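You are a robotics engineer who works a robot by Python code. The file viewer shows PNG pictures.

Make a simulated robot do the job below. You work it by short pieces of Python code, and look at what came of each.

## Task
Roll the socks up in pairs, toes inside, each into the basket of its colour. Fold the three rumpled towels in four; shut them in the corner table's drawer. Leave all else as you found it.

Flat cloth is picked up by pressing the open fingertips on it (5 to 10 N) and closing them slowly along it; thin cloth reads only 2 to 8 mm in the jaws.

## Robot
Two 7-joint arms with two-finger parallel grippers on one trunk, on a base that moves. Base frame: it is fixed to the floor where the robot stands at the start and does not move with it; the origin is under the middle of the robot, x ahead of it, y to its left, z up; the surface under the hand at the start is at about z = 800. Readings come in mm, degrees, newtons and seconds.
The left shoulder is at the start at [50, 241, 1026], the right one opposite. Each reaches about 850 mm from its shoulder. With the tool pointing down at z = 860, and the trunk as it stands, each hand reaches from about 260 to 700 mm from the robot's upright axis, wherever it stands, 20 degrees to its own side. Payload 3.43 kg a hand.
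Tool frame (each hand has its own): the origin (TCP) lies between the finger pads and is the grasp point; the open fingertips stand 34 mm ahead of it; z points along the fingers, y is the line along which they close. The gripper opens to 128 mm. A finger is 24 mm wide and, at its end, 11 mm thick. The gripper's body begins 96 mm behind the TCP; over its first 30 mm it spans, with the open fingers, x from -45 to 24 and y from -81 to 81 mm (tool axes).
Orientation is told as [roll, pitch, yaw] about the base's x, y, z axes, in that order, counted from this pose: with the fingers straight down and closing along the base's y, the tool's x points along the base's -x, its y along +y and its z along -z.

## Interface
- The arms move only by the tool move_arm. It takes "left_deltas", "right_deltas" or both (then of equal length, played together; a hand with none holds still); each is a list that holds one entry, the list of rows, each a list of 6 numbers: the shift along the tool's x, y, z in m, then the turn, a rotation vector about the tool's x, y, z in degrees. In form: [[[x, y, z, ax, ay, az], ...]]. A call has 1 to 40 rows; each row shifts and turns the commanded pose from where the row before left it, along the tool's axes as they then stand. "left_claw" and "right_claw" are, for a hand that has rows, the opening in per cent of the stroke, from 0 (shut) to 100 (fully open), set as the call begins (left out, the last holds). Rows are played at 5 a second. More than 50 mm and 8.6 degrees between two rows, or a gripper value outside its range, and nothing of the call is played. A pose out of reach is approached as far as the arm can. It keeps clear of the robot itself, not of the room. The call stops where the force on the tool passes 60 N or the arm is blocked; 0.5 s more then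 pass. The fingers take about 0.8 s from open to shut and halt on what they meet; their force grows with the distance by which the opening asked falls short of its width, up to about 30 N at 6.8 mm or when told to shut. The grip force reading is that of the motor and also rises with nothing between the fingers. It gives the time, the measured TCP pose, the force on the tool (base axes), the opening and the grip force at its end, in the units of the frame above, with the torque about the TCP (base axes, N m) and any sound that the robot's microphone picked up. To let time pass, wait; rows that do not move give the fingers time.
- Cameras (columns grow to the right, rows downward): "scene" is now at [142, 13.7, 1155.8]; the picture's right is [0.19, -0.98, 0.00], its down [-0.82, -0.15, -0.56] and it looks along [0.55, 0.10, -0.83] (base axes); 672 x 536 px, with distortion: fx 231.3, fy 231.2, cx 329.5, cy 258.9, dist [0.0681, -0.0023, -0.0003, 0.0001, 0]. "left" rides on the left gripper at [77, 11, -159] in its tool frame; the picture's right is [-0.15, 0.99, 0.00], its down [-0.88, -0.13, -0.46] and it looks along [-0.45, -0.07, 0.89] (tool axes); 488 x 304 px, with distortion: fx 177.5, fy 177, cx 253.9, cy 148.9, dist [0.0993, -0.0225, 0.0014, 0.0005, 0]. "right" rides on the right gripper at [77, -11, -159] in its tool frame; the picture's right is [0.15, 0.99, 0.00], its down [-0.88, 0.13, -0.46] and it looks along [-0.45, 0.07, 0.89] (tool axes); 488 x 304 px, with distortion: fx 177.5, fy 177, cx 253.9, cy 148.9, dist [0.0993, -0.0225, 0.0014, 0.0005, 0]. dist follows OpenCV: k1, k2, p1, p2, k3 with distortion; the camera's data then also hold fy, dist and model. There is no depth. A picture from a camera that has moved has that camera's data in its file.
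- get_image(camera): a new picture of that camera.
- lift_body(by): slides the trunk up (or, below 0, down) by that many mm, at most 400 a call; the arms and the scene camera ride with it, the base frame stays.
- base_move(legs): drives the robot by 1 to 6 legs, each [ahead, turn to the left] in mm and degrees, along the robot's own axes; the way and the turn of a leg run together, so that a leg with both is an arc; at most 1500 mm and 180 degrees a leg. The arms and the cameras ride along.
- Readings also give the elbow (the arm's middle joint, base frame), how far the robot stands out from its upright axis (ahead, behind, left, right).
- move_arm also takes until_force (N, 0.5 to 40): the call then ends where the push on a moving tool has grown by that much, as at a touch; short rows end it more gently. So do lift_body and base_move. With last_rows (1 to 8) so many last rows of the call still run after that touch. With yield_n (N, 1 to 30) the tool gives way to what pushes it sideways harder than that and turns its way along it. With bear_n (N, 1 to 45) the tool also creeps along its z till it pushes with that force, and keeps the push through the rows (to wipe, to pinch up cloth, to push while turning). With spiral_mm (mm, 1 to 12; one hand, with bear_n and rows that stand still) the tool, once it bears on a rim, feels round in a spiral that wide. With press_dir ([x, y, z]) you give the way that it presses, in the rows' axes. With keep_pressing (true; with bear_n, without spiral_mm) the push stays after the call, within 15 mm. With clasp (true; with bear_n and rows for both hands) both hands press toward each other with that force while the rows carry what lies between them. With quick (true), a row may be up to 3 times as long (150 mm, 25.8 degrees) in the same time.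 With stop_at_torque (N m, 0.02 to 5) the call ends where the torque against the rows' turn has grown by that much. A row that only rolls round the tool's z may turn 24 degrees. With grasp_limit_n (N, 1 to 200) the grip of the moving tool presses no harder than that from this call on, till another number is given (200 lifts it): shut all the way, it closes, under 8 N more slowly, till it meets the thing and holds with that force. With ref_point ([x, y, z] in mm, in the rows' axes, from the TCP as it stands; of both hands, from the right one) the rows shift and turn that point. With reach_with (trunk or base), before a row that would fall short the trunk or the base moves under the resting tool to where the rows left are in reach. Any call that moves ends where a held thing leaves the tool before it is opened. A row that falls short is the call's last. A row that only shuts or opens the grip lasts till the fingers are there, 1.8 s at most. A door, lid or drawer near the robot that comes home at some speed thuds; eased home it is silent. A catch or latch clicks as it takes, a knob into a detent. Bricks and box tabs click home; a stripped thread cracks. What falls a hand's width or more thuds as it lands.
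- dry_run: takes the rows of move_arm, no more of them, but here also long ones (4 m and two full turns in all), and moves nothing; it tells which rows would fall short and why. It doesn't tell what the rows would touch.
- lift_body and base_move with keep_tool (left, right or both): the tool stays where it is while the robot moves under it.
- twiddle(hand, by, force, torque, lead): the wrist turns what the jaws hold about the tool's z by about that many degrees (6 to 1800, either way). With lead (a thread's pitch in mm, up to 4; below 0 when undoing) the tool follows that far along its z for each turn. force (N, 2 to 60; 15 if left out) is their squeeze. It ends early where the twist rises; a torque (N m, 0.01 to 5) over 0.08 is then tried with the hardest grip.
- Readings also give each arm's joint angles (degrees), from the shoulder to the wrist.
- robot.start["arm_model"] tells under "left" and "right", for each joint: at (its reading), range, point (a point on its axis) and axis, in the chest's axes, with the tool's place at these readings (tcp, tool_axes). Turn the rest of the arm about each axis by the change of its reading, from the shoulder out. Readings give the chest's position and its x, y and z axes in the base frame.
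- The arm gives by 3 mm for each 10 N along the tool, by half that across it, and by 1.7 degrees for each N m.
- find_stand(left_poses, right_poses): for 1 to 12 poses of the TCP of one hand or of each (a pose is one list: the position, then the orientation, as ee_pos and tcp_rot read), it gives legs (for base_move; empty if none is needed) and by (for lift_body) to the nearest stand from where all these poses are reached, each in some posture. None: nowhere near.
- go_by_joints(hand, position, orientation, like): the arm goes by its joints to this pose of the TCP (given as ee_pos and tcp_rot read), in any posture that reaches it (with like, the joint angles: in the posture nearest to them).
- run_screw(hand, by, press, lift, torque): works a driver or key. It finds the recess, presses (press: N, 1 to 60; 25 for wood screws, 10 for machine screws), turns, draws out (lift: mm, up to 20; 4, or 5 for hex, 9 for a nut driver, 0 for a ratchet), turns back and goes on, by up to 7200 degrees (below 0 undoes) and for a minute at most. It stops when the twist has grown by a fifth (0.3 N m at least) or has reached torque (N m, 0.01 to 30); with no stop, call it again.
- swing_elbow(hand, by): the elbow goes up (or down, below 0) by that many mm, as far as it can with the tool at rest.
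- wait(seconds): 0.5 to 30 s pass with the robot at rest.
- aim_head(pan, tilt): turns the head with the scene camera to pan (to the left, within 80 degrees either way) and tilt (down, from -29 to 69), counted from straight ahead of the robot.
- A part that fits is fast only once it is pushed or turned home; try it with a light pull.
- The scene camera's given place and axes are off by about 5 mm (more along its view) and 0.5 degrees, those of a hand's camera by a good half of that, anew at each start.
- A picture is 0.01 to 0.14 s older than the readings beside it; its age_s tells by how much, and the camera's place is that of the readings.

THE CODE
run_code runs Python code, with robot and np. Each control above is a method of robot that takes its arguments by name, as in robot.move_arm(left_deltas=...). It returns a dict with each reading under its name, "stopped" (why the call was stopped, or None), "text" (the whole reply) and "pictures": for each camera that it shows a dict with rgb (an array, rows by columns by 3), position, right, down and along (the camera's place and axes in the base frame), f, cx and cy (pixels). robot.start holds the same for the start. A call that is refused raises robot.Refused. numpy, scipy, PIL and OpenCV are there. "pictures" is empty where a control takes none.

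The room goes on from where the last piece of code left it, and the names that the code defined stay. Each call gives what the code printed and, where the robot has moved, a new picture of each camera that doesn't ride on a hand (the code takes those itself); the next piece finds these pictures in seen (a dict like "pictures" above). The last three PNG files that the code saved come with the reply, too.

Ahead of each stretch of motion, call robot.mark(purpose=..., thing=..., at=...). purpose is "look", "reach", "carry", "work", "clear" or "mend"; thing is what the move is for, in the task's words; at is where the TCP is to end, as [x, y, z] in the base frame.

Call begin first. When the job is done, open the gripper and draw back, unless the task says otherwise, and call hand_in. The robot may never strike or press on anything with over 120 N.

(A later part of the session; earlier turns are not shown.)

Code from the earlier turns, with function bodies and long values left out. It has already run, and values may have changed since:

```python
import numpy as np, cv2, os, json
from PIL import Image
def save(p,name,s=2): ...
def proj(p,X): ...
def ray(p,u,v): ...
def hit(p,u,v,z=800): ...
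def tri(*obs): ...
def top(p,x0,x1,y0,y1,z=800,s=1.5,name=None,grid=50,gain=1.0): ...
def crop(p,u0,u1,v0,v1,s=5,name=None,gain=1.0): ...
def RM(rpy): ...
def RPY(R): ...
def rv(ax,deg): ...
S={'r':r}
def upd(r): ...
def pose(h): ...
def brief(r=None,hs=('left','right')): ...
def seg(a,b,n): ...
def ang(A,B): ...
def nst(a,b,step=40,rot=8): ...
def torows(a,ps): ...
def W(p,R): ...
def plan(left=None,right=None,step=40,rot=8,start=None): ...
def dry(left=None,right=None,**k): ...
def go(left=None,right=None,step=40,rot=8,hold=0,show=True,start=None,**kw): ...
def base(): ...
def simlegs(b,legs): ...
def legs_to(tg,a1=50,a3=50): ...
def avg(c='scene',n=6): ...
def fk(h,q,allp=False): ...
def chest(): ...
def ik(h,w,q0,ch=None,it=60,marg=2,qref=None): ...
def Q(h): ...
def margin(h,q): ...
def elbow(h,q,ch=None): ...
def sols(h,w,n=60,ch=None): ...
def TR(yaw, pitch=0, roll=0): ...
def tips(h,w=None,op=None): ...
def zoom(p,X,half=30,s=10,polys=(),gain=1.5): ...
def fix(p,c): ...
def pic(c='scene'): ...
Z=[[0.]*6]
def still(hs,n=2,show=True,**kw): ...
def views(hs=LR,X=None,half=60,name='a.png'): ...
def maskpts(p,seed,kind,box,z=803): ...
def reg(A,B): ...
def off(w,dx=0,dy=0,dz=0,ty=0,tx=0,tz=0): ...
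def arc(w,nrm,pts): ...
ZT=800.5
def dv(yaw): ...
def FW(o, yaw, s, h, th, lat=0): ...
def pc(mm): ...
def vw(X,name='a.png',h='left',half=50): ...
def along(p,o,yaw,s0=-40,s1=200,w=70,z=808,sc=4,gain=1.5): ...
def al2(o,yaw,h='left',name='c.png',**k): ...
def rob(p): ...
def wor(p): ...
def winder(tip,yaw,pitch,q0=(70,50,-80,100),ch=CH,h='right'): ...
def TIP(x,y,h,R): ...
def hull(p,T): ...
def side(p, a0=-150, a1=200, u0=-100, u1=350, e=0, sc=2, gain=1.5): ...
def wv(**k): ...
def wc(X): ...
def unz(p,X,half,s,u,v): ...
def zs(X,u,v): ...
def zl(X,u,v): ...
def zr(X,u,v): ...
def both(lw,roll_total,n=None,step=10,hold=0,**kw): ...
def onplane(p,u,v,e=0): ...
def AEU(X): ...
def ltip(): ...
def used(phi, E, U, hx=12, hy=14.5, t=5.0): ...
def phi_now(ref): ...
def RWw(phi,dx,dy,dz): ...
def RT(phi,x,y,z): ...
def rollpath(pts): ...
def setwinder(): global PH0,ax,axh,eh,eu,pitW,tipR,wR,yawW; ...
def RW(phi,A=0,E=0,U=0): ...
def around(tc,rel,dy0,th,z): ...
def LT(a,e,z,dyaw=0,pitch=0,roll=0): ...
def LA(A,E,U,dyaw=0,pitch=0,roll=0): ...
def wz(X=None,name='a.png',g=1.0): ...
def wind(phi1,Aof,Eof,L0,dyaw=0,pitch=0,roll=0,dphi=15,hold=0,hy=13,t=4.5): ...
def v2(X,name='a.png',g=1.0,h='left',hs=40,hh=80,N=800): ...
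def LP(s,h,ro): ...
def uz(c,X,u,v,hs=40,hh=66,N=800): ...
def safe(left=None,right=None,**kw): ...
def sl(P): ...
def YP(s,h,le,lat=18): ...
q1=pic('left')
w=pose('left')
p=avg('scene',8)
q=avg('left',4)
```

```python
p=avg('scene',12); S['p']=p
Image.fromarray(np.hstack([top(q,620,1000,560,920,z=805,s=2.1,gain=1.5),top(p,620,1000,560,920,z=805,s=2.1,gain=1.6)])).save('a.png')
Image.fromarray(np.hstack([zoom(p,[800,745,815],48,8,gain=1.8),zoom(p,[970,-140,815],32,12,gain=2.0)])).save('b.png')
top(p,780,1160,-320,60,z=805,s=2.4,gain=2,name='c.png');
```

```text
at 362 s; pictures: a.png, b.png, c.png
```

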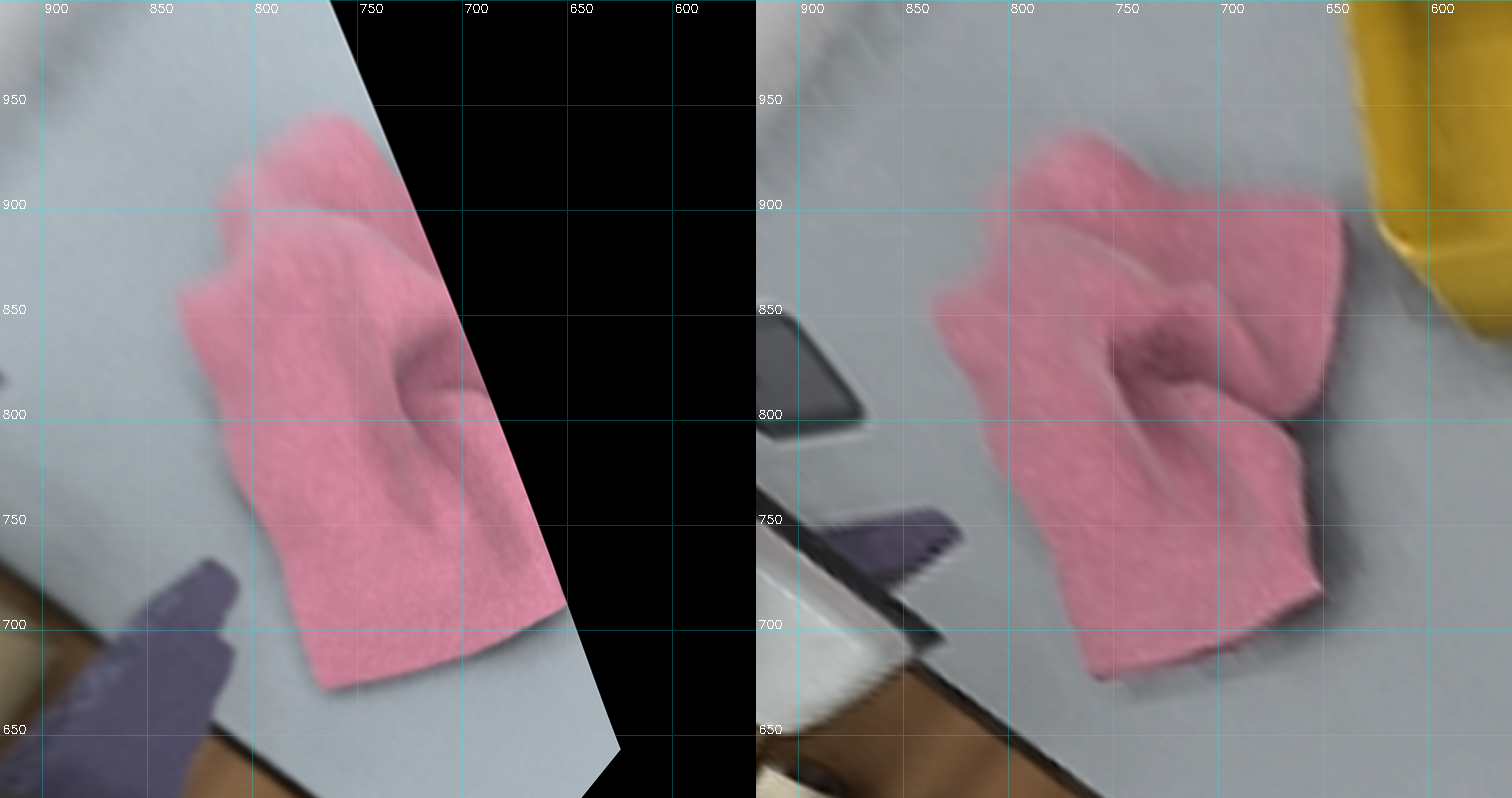

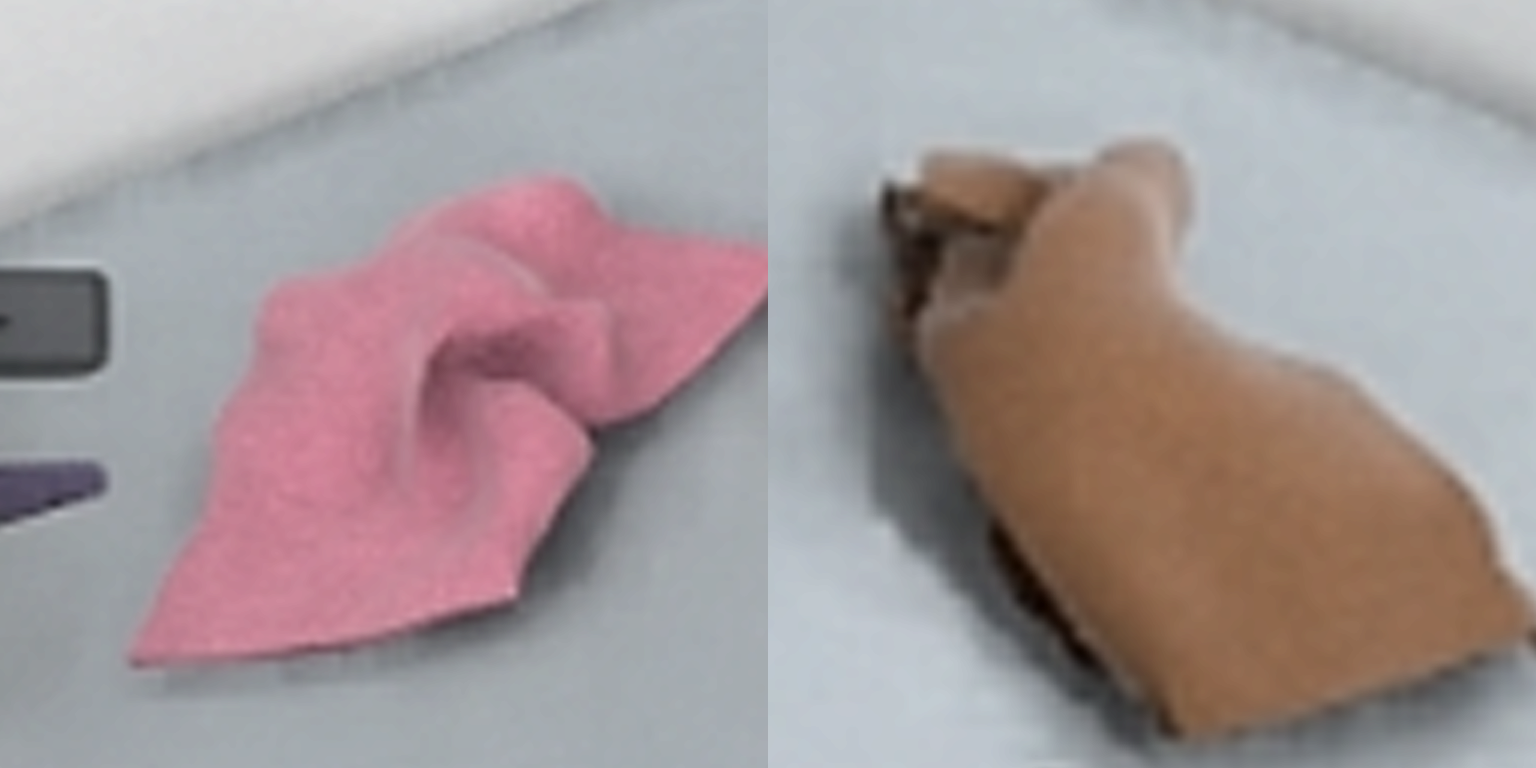

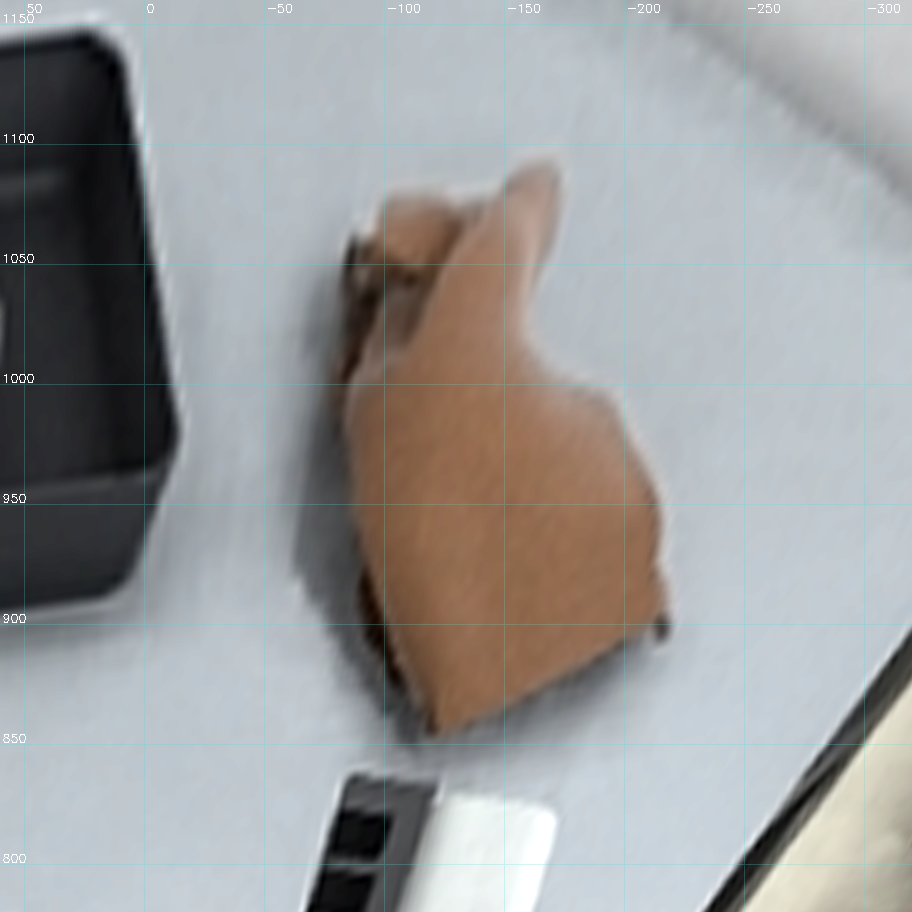

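```python
T0=np.array([455,232.]); TU=np.array([np.cos(np.radians(8.2)),np.sin(np.radians(8.2))]); TV=np.array([-TU[1],TU[0]])
def xy(u,v): return T0+u*TU+v*TV
def uvh(X): X=np.array(X,float); return np.array([(X[:2]-T0)@TU,(X[:2]-T0)@TV,X[2]-ZT]).round(1)
def TT(u,v,h,R): return TIP(*xy(u,v),h,R)
def tip(h): p,R=pose(h); return p+34*R[:,2]
lw=[TIP(700,750,115,TR(60,12,-8)),TIP(690,753,95,TR(-70,0,0))]
rw=[TT(150,-160,215,TR(85,65,0)),TT(150,-190,230,TR(98,45,0))]
print(robot.dry_run(**plan(lw,rw,step=60,rot=8.5))['text'])
for h,w in(('left',lw[-1]),('right',rw[-1])):
    try: print(h,np.round(sols(h,w),0))
    except Exception as e: print(e)
```

```text
every row is in reach
left [[  90.   52. -101.   48.  -82.   82.   97.]
 [  89.   52.  -97.   48.   95.  -83.  -83.]
 [  95.    7.  112.   48.   70.   77.   50.]
 [  92.    6.  105.   48.   79.   80.   49.]
 [  83.    5.   86.   48.   98.   89.   49.]
 [  99.   50. -122.   48.  -68.   76.   95.]
 [ 100.   50. -123.   48.  112.  -76.  -85.]
 [  74.    8.   65.   48.  120.   98.   52.]
 [ 103.   12.  131.   48. -131.  -69. -125.]
 [  73.    8.   62.   48.  123.   99.   53.]
 [  65.   46.  -39.   48.   55. -100.  -87.]
 [  64.   45.  -35.   48. -128.  101.   92.]
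 [  71.   10.   56.   48.  130.  102.   54.]
 [  70.   10.   55.   48.  131.  102.   55.]
 [ 104.   47. -134.   48.  121.  -73.  -86.]
 [  61.   42.  -27.   48. -136.  104.   90.]
 [  61.   42.  -25.   48. -137.  104.   89.]
 [  67.   13.   45.   48.  143.  106.   58.]
 [  60.   39.  -18.   48. -144.  106.   87.]
 [ 105.   14.  138.   48. -139.  -67. -123.]
 [  64.   16.   37.   48.  152.  108.   62.]
 [  63.   17.   34.   48.  156.  108.   63.]
 [ 107.   45. -143.   48.  128.  -70.  -88.]
 [  58.   32.   -1.   48. -162.  109.   80.]
 [ 107.   45. -145.   48.  -50.   70.   91.]]
right [[  93.   73.  -91.  116.  -52.   63.  124.]
 [  90.   73.  -87.  116.  -53.   64.  125.]
 [  65.   71.  -58.  116.  -60.   70.  130.]
 [  59.   69.  -50.  116.  -62.   73.  131.]
 [  40.   58.  -24.  116.  -72.   86.  137.]
 [  48.   65.  -36.  116.  -66.   78.  134.]
 [  48.   65.  -37.  116.  114.  -78.  -46.]
 [  61.   70.  -53.  116.  119.  -72.  -49.]
 [  78.   73.  -74.  116.  -56.   66.  127.]
 [  57.   69.  -48.  116.  -63.   73.  132.]
 [ -45.  114.   39.  116.  145.  -52.  -70.]
 [ -29.  133.   12.  116.   -4.   44.   83.]
 [ -39.  118.   31.  116.  151.  -49.  -75.]
 [  33.   41.   -6.  116.   98. -104.  -39.]
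 [ -35.  121.   25.  116.  157.  -47.  -80.]
 [ 135.   66. -140.  116.  -35.   52.  111.]
 [ -27.  140.    5.  116.    9.   45.   72.]
 [ -27.  142.    4.  116.   12.   45.   69.]
 [ 137.   65. -143.  116.  -34.   51.  109.]
 [  32.   33.   -1.  116.  -87.  112.  142.]
 [  32.   33.   -1.  116.  -87.  112.  142.]
 [  32.   33.   -1.  116.   93. -112.  -38.]
 [ 138.  -18.  145.  116.   73.   88.   22.]
 [ 138.  -18.  145.  116.   73.   88.   22.]
 [ 135.  -21.  141.  116. -105.  -92. -159.]
 [  32.   32.   -0.  116.   92. -113.  -38.]
 [ -27.  145.    2.  116.   17.   46.   65.]
 [  32.   32.   -0.  116.   92. -113.  -38.]
 [  32.   32.   -0.  116.   92. -113.  -38.]
 [ -64.  108.   63.  116.  135.  -57.  -61.]
 [ 135.  -21.  141.  116.   75.   92.   21.]
 [ -27.  145.    2.  116.   17.   46.   65.]]
at 362 s; pictures: scene
```

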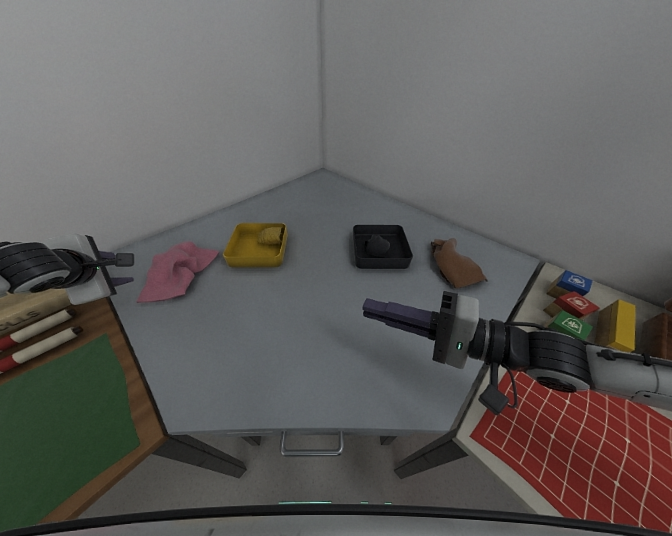

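```python
lw=[TIP(700,750,120,TR(60,12,-8)),TIP(690,753,105,TR(-70,0,0))]
robot.mark(purpose='reach',thing='pink towel, free corner',at=[691,755,836])
go(left=lw,right=rw,step=40,rot=8.5,left_claw=pc(44),right_claw=pc(60))
q=avg('left',4); S['left']=q; qP=q
r=upd(robot.lift_body(by=-60)); brief(); print(chest()[0])
q2=avg('left',4); S['left']=q2
Image.fromarray(np.hstack([top(q,620,980,580,920,z=803,s=2.2,gain=1.5),top(q2,640,760,700,813.4,z=802,s=6.6,gain=1.5,grid=10)[:792]])).save('a.png')
```

```text
t 367.7 stopped None
  left [689.0, 753.5, 939.8] [0.1, -0.2, -70.3] F [0.8, -0.1, -0.1] open 43.1 g 0.1 q [84.5, 52.6, -85.3, 48.3, 87.5, -87.9, -83.0] elb [401.0, 668.0, 1187.0]
  right [633.9, 41.7, 1054.6] [-0.3, -45.2, 98.4] F [-2.4, 1.1, 1.5] open 60.1 g 0.0 q [119.9, 71.2, -121.8, 115.7, -43.6, 56.3, 117.1] elb [450.0, -339.0, 1254.0]
  >> left joints allow a turn about the tool's z of: [90.0, -250.0] | right joints allow a turn about the tool's z of: [60.0, -300.0]
t 369.1 stopped None
  left [689.0, 753.8, 880.1] [0.0, -0.1, -70.0] F [-1.9, -0.8, -1.1] open 43.1 g 0.2 q [83.4, 52.3, -83.6, 47.9, 86.3, -88.2, -82.9] elb [401.0, 668.0, 1127.0]
  right [633.9, 41.9, 995.3] [-0.4, -45.3, 98.4] F [-2.2, 1.6, 1.4] open 60.1 g 0.1 q [119.6, 71.2, -121.9, 115.8, -43.7, 55.9, 116.9] elb [450.0, -339.0, 1197.0]
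[ 218.6  161.5 1148.5]
at 369 s; pictures: scene, a.png
```

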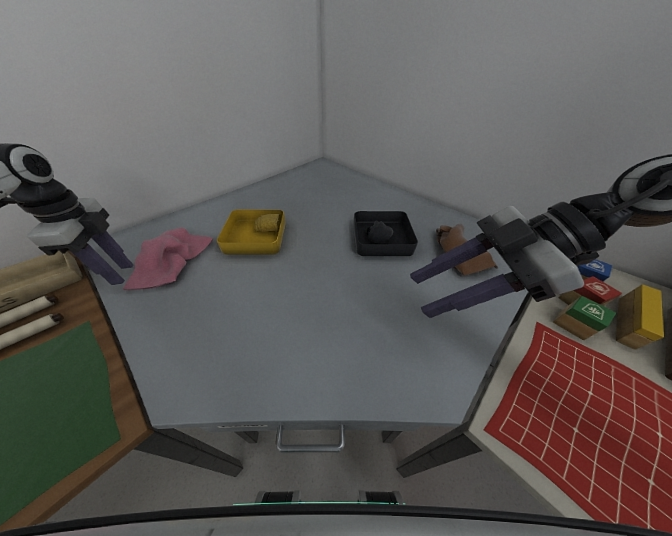

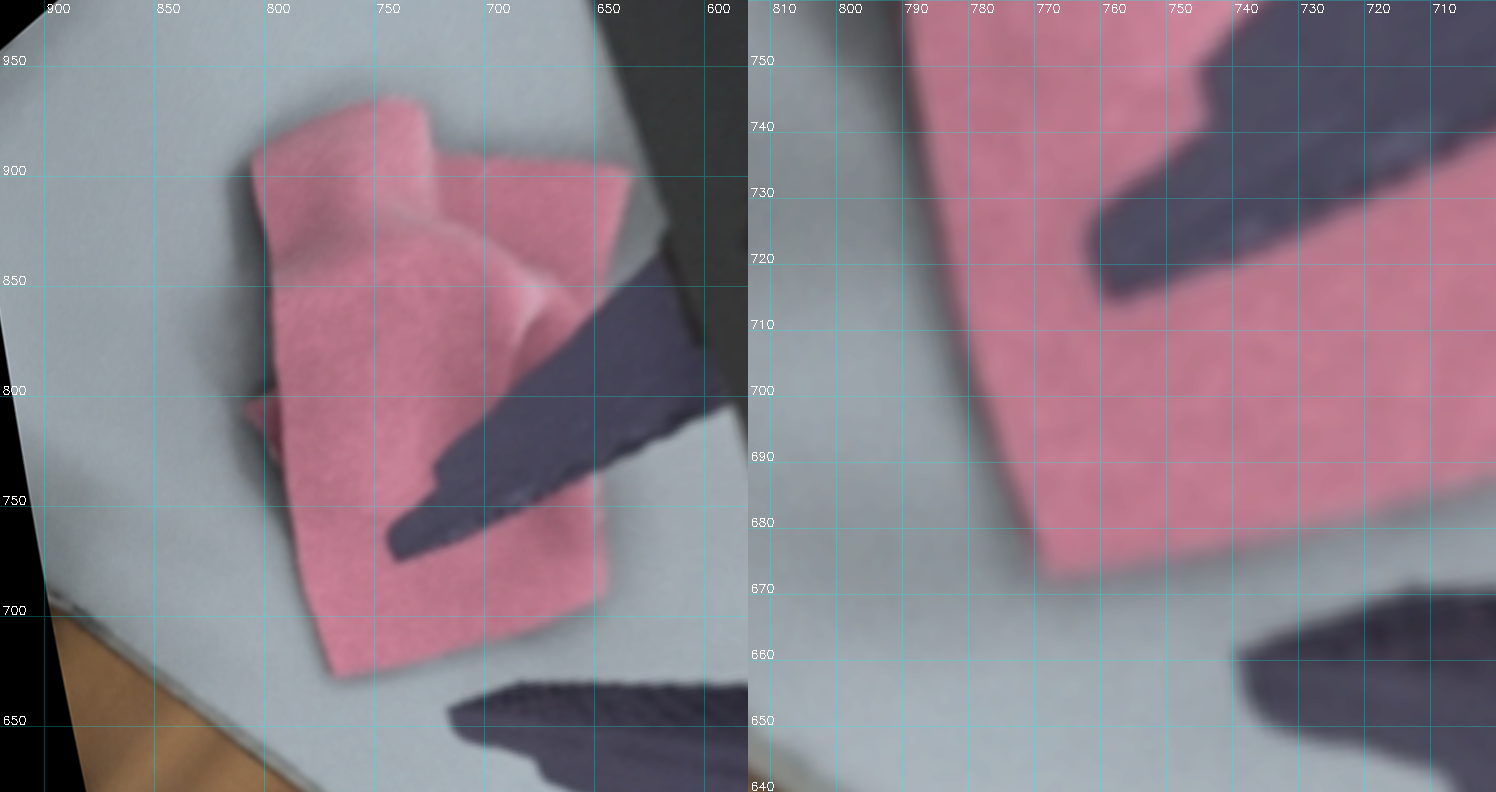

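```python
w=TIP(690.5,754.5,6,TR(-77,0,-0.5))
go(left=[w],step=12,show=False)
still(['left'],4,bear_n=7,grasp_limit_n=24)
q=pic('left')
r=upd(robot.move_arm(left_deltas=[Z*7],bear_n=7,left_claw=0)); brief(r,['left'])
q2=pic('left')
Image.fromarray(np.hstack([crop(x,184,324,70,170,5.5,gain=1.5) for x in(q,q2)])).save('a.png')
```

```text
t 371.3 stopped None
  left [691.0, 754.2, 837.9] [-0.1, -0.1, -76.9] F [-1.2, 0.5, 7.4] open 42.8 g 0.1 q [78.5, 50.0, -82.9, 43.9, 86.3, -83.7, -91.7] elb [409.0, 660.0, 1108.0]
  >> left joints allow a turn about the tool's z of: [80.0, -260.0]
t 374.1 stopped None
  left [691.9, 754.1, 837.6] [0.0, 0.0, -76.9] F [0.5, -0.8, 7.5] open 4.7 g 25.0 q [78.5, 49.9, -82.7, 43.8, 86.1, -83.6, -91.6] elb [409.0, 660.0, 1108.0]
  >> left joints allow a turn about the tool's z of: [80.0, -260.0]
at 374 s; pictures: scene, a.png
```

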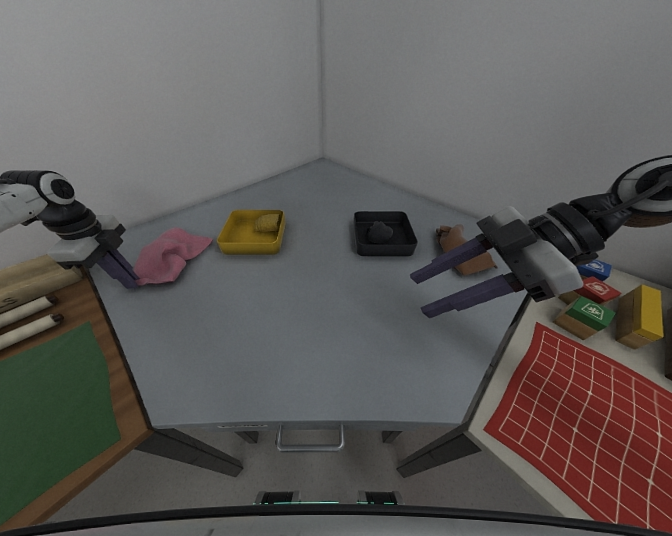

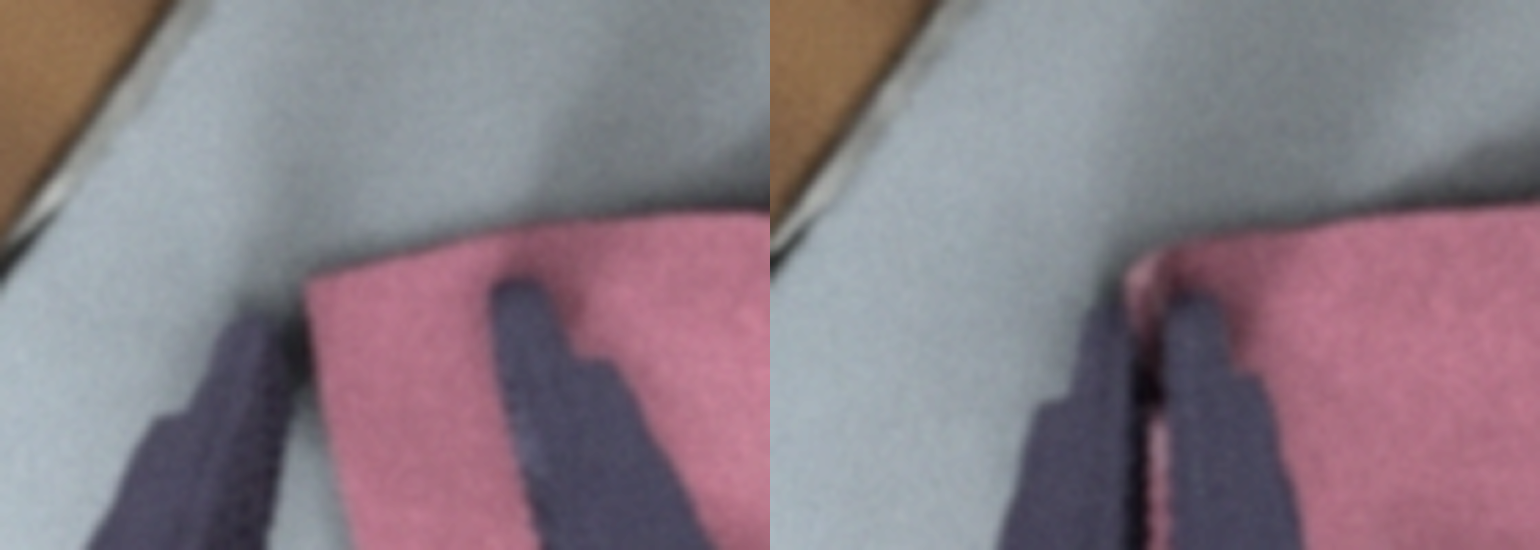

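```python
lw=[TIP(690,752,60,TR(-77)),TIP(690,720,230,TR(-78)),TIP(675,600,380,TR(-80)),TT(220,70,420,TR(-82,15))]
robot.mark(purpose='carry',thing='pink towel to the free table area',at=lw[-1][0].round().tolist())
safe(left=lw,step=[20,35,35,30],hold=3)
for cc in('scene','left','right'): S[cc]=avg(cc,3)
S['p']=S['scene']; X=tip('left')-[0,0,190]
def v3(X,name='a.png',hs=110,hh=100,g=1.0,new=True):
    global V3
    if new:
        for cc in('scene','left','right'): S[cc]=avg(cc,3)
        S['p']=S['scene']
    X=np.array(X,float); V3=(X,hs,hh)
    f=lambda c,h,N,gn: cv2.resize(zoom(S[c],X,h,8,gain=gn),(N,N),interpolation=cv2.INTER_AREA if h*16>N else cv2.INTER_CUBIC)
    im=np.hstack([f('scene',hs,1000,1.7),np.vstack([f('left',hh,500,1.4),f('right',hh,500,1.5)])])
    Image.fromarray((255*(im/255.)**g).astype(np.uint8)).save(name)
def u3(u,v):
    X,hs,hh=V3
    if u<1000: c,h,N='scene',hs,1000
    elif v<500: c,h,N,u='left',hh,500,u-1000
    else: c,h,N,u,v='right',hh,500,u-1000,v-500
    k=16*h/N; return unz(S[c],X,h,8,(u+.5)*k-.5,(v+.5)*k-.5)
v3(X,new=False)
```

```text
t 379.4 stopped None
  left [664.1, 341.4, 1249.4] [-0.6, -15.2, -82.2] F [-0.7, -2.1, 1.4] open 4.7 g 25.0 q [134.4, 24.1, -102.1, 64.6, 136.3, -102.8, -43.6] elb [426.0, 545.0, 1349.0]
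  >> left joints allow a turn about the tool's z of: [130.0, -230.0]
at 380 s; pictures: scene, a.png
```

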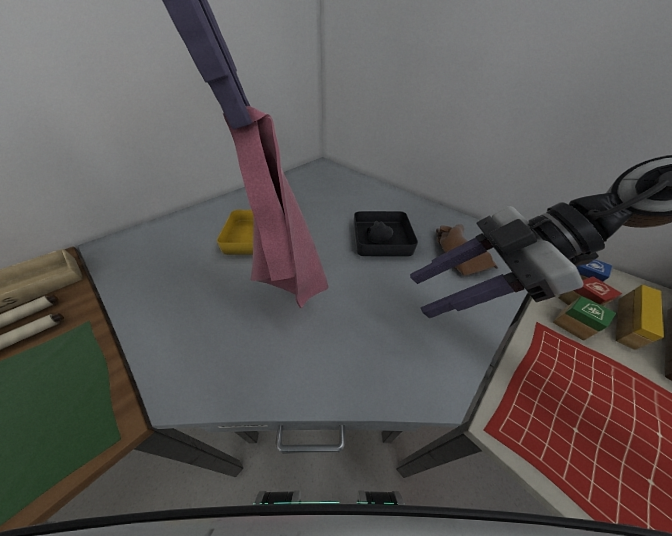

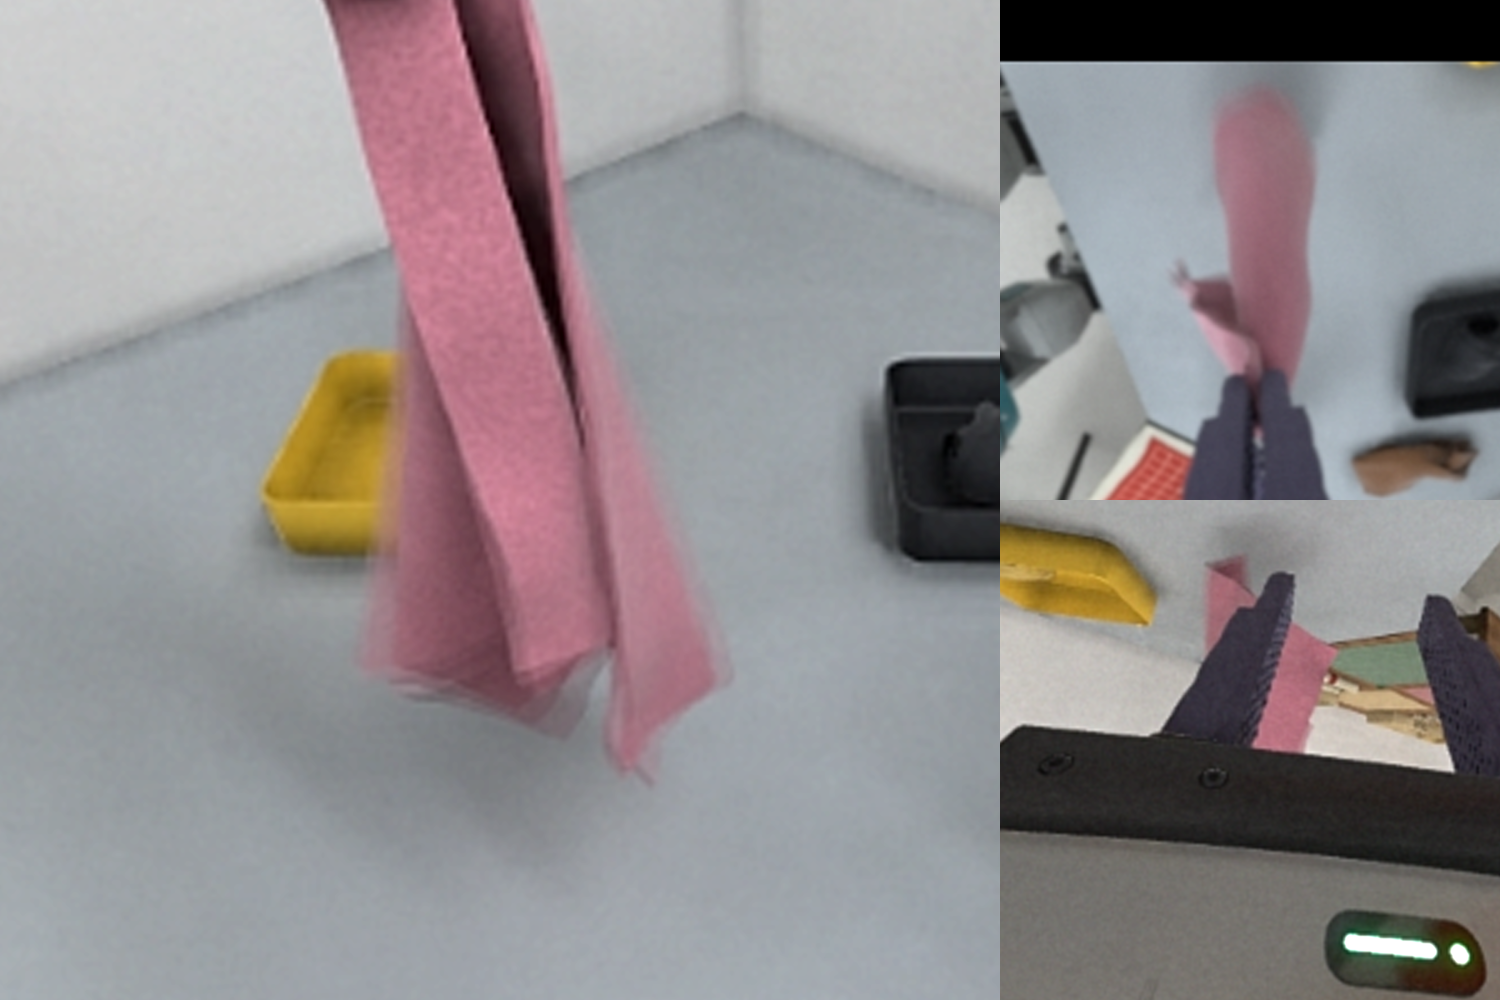

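```python
X=tip('left')-[0,0,220]
v3(X,hs=110,hh=90)
save(S['right'],'b.png',3); save(S['left'],'c.png',3)
```

```text
at 383 s; pictures: a.png, b.png, c.png
```

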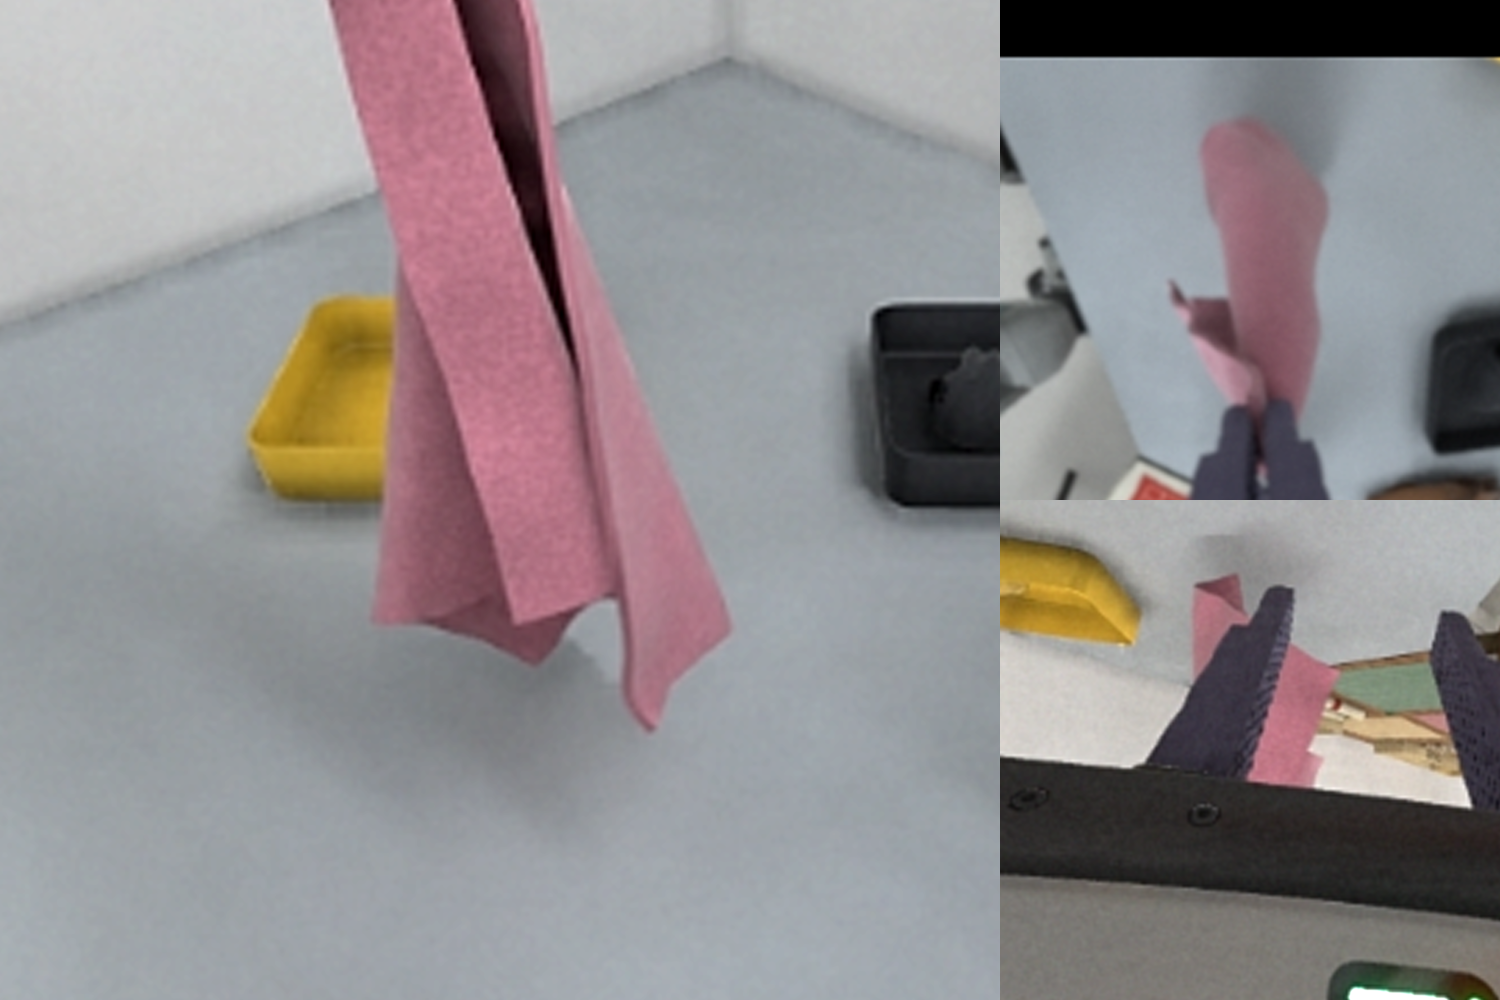

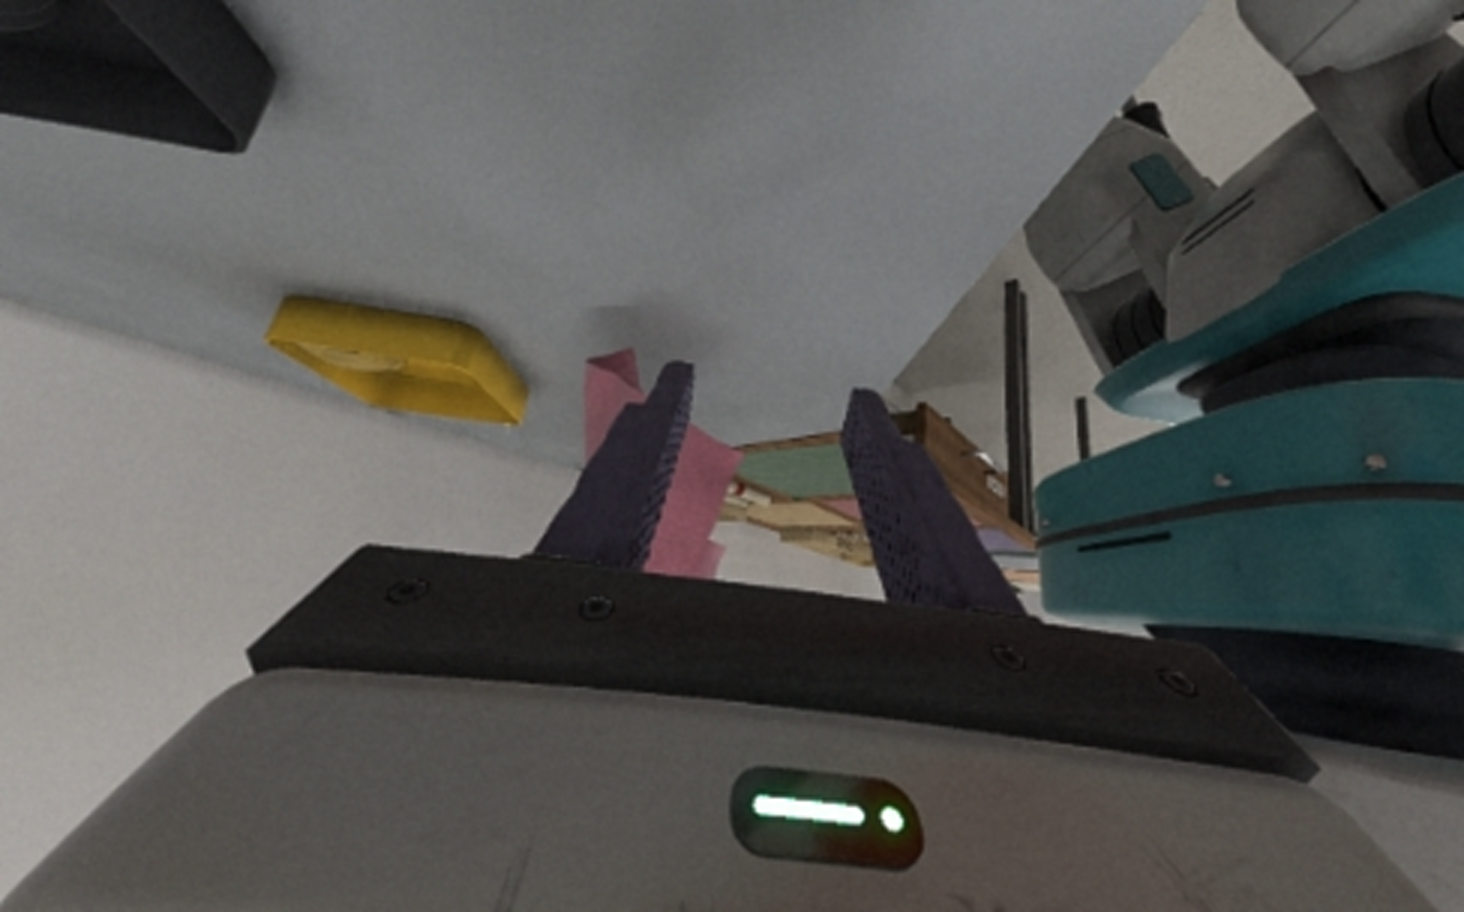

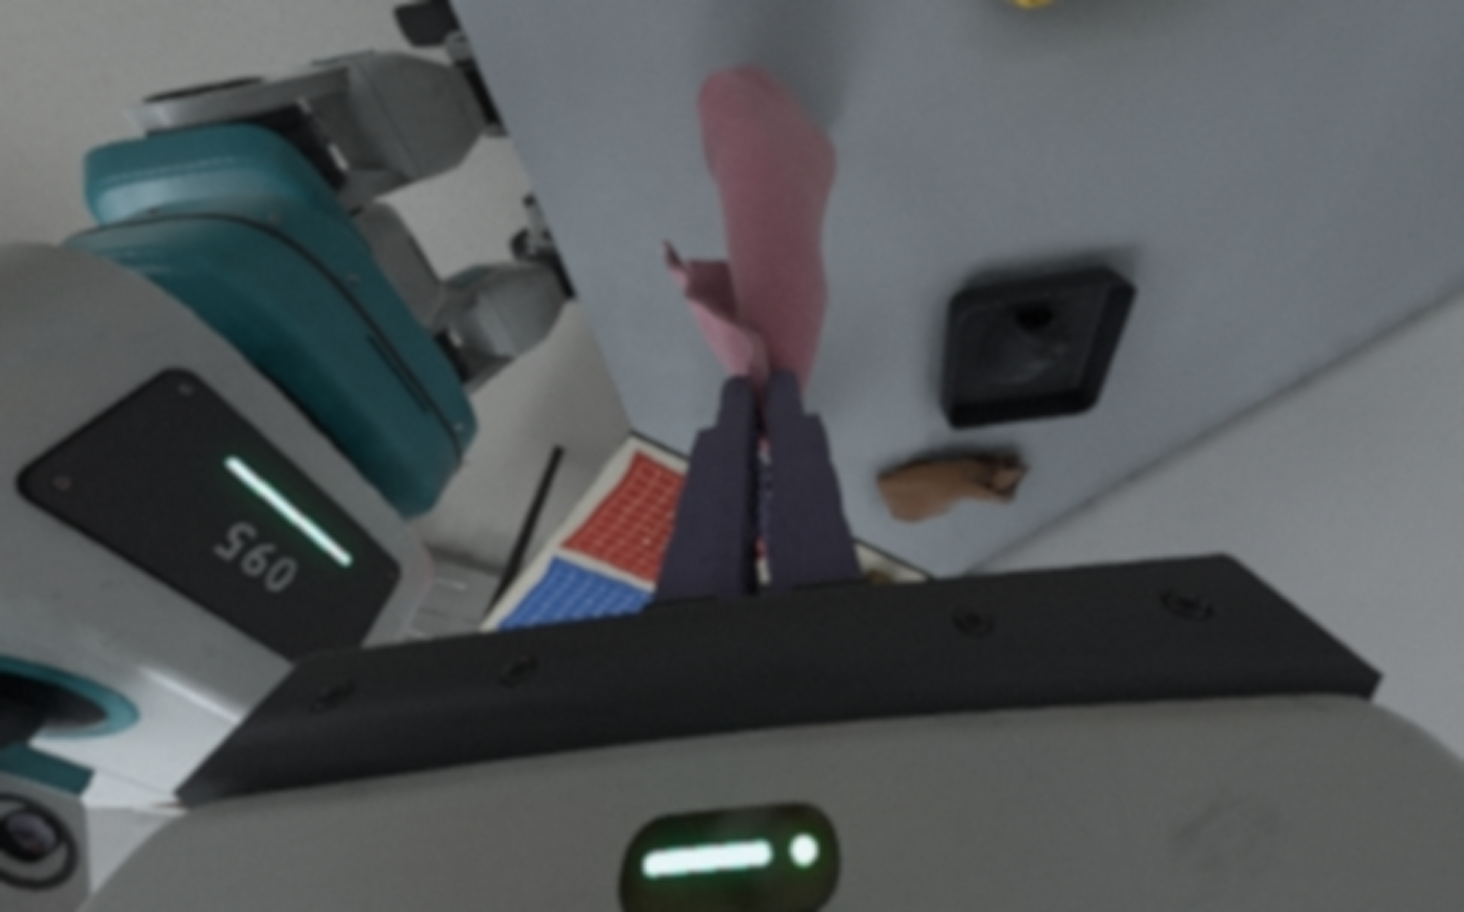

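```python
tl=tip('left'); print('grip',uvh(tl))
for nm,o in {'D':[(652,730),(1338,672),(1172,283)],'D2':[(652,730),(1338,672)],'B':[(515,622),(1322,757)],'B2':[(515,622),(1322,757),(1186,318)],'C':[(540,665),(1237,575)],'lf':[(375,622),(1197,585)]}.items():
    a,e=tri(*[u3(*x) for x in o]); print(nm,uvh(a),e,round(np.linalg.norm(a-tl)))
Image.fromarray(np.hstack([zoom(S['left'],tl-[20,20,250],30,13,gain=1.6),zoom(S['scene'],tl-[0,20,300],48,8,gain=1.8)[:780] if False else cv2.resize(zoom(S['scene'],tl-[0,20,300],48,8,gain=1.8),(780,780))])).save('a.png')
```

```text
grip [222.1  69.5 416.1]
D [151.8  18.7 128.1] [12.0, 3.9, 14.0] 301
D2 [155.9   7.7 131.5] [0.0, 0.0] 299
B [159.1  53.6 195.9] [0.1, 0.1] 230
B2 [158.7  40.7 201.5] [12.0, 3.9, 12.0] 226
C [271.6  86.3  20.3] [2.5, 2.5] 399
lf [341.9 206.2 -20.1] [1.5, 1.5] 473
at 383 s; pictures: a.png
```

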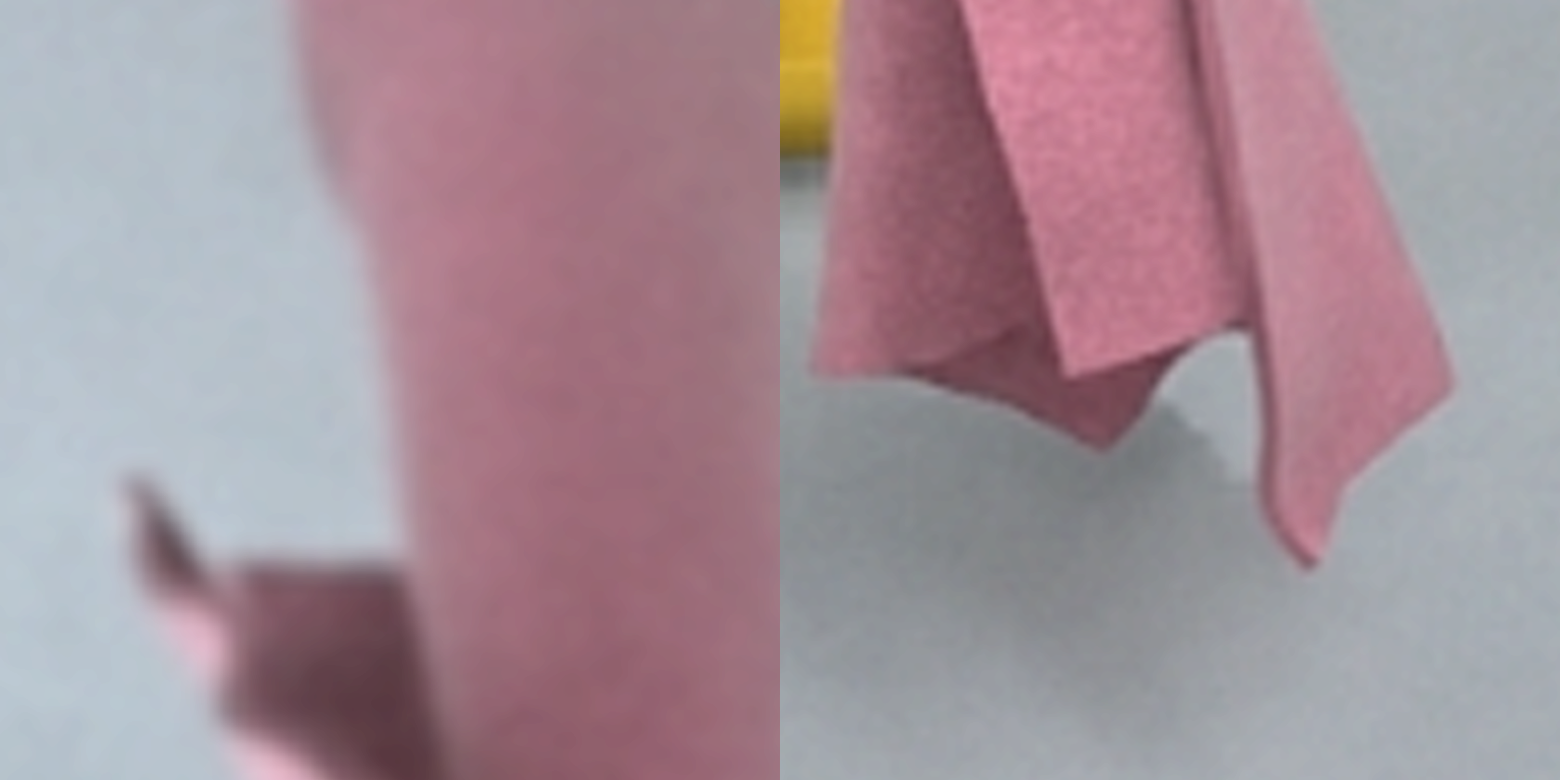

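```python
lw=[TT(222,100,425,TR(-7,12))]
Rr=TR(68,72); dr=Rr[:,2]
Dp=np.r_[xy(265,20),ZT+131+9+16]
rw=[(Dp-75*dr-34*dr,Rr)]
robot.mark(purpose='reach',thing='pink towel, second corner',at=rw[0][0].round().tolist())
safe(left=lw,right=rw,step=15,rot=5,hold=2,right_claw=pc(60))
upd(robot.wait(seconds=1.5))
v3(Dp,hs=80,hh=80)
```

```text
t 387.3 stopped None
  left [653.8, 363.3, 1258.5] [0.1, -11.8, -6.9] F [-1.8, -0.1, 0.1] open 4.7 g 24.9 q [148.9, 23.3, -116.1, 75.5, 134.2, -95.6, 30.3] elb [374.0, 535.0, 1393.0]
  right [676.5, 193.5, 989.4] [0.0, -71.8, 67.6] F [-3.5, 2.0, 2.1] open 60.1 g 0.1 q [111.5, 50.6, -133.6, 127.6, -43.5, -16.7, 133.7] elb [533.0, -269.0, 1211.0]
  >> left joints allow a turn about the tool's z of: [210.0, -150.0] | right joints allow a turn about the tool's z of: [200.0, -320.0]
at 389 s; pictures: scene, a.png
```

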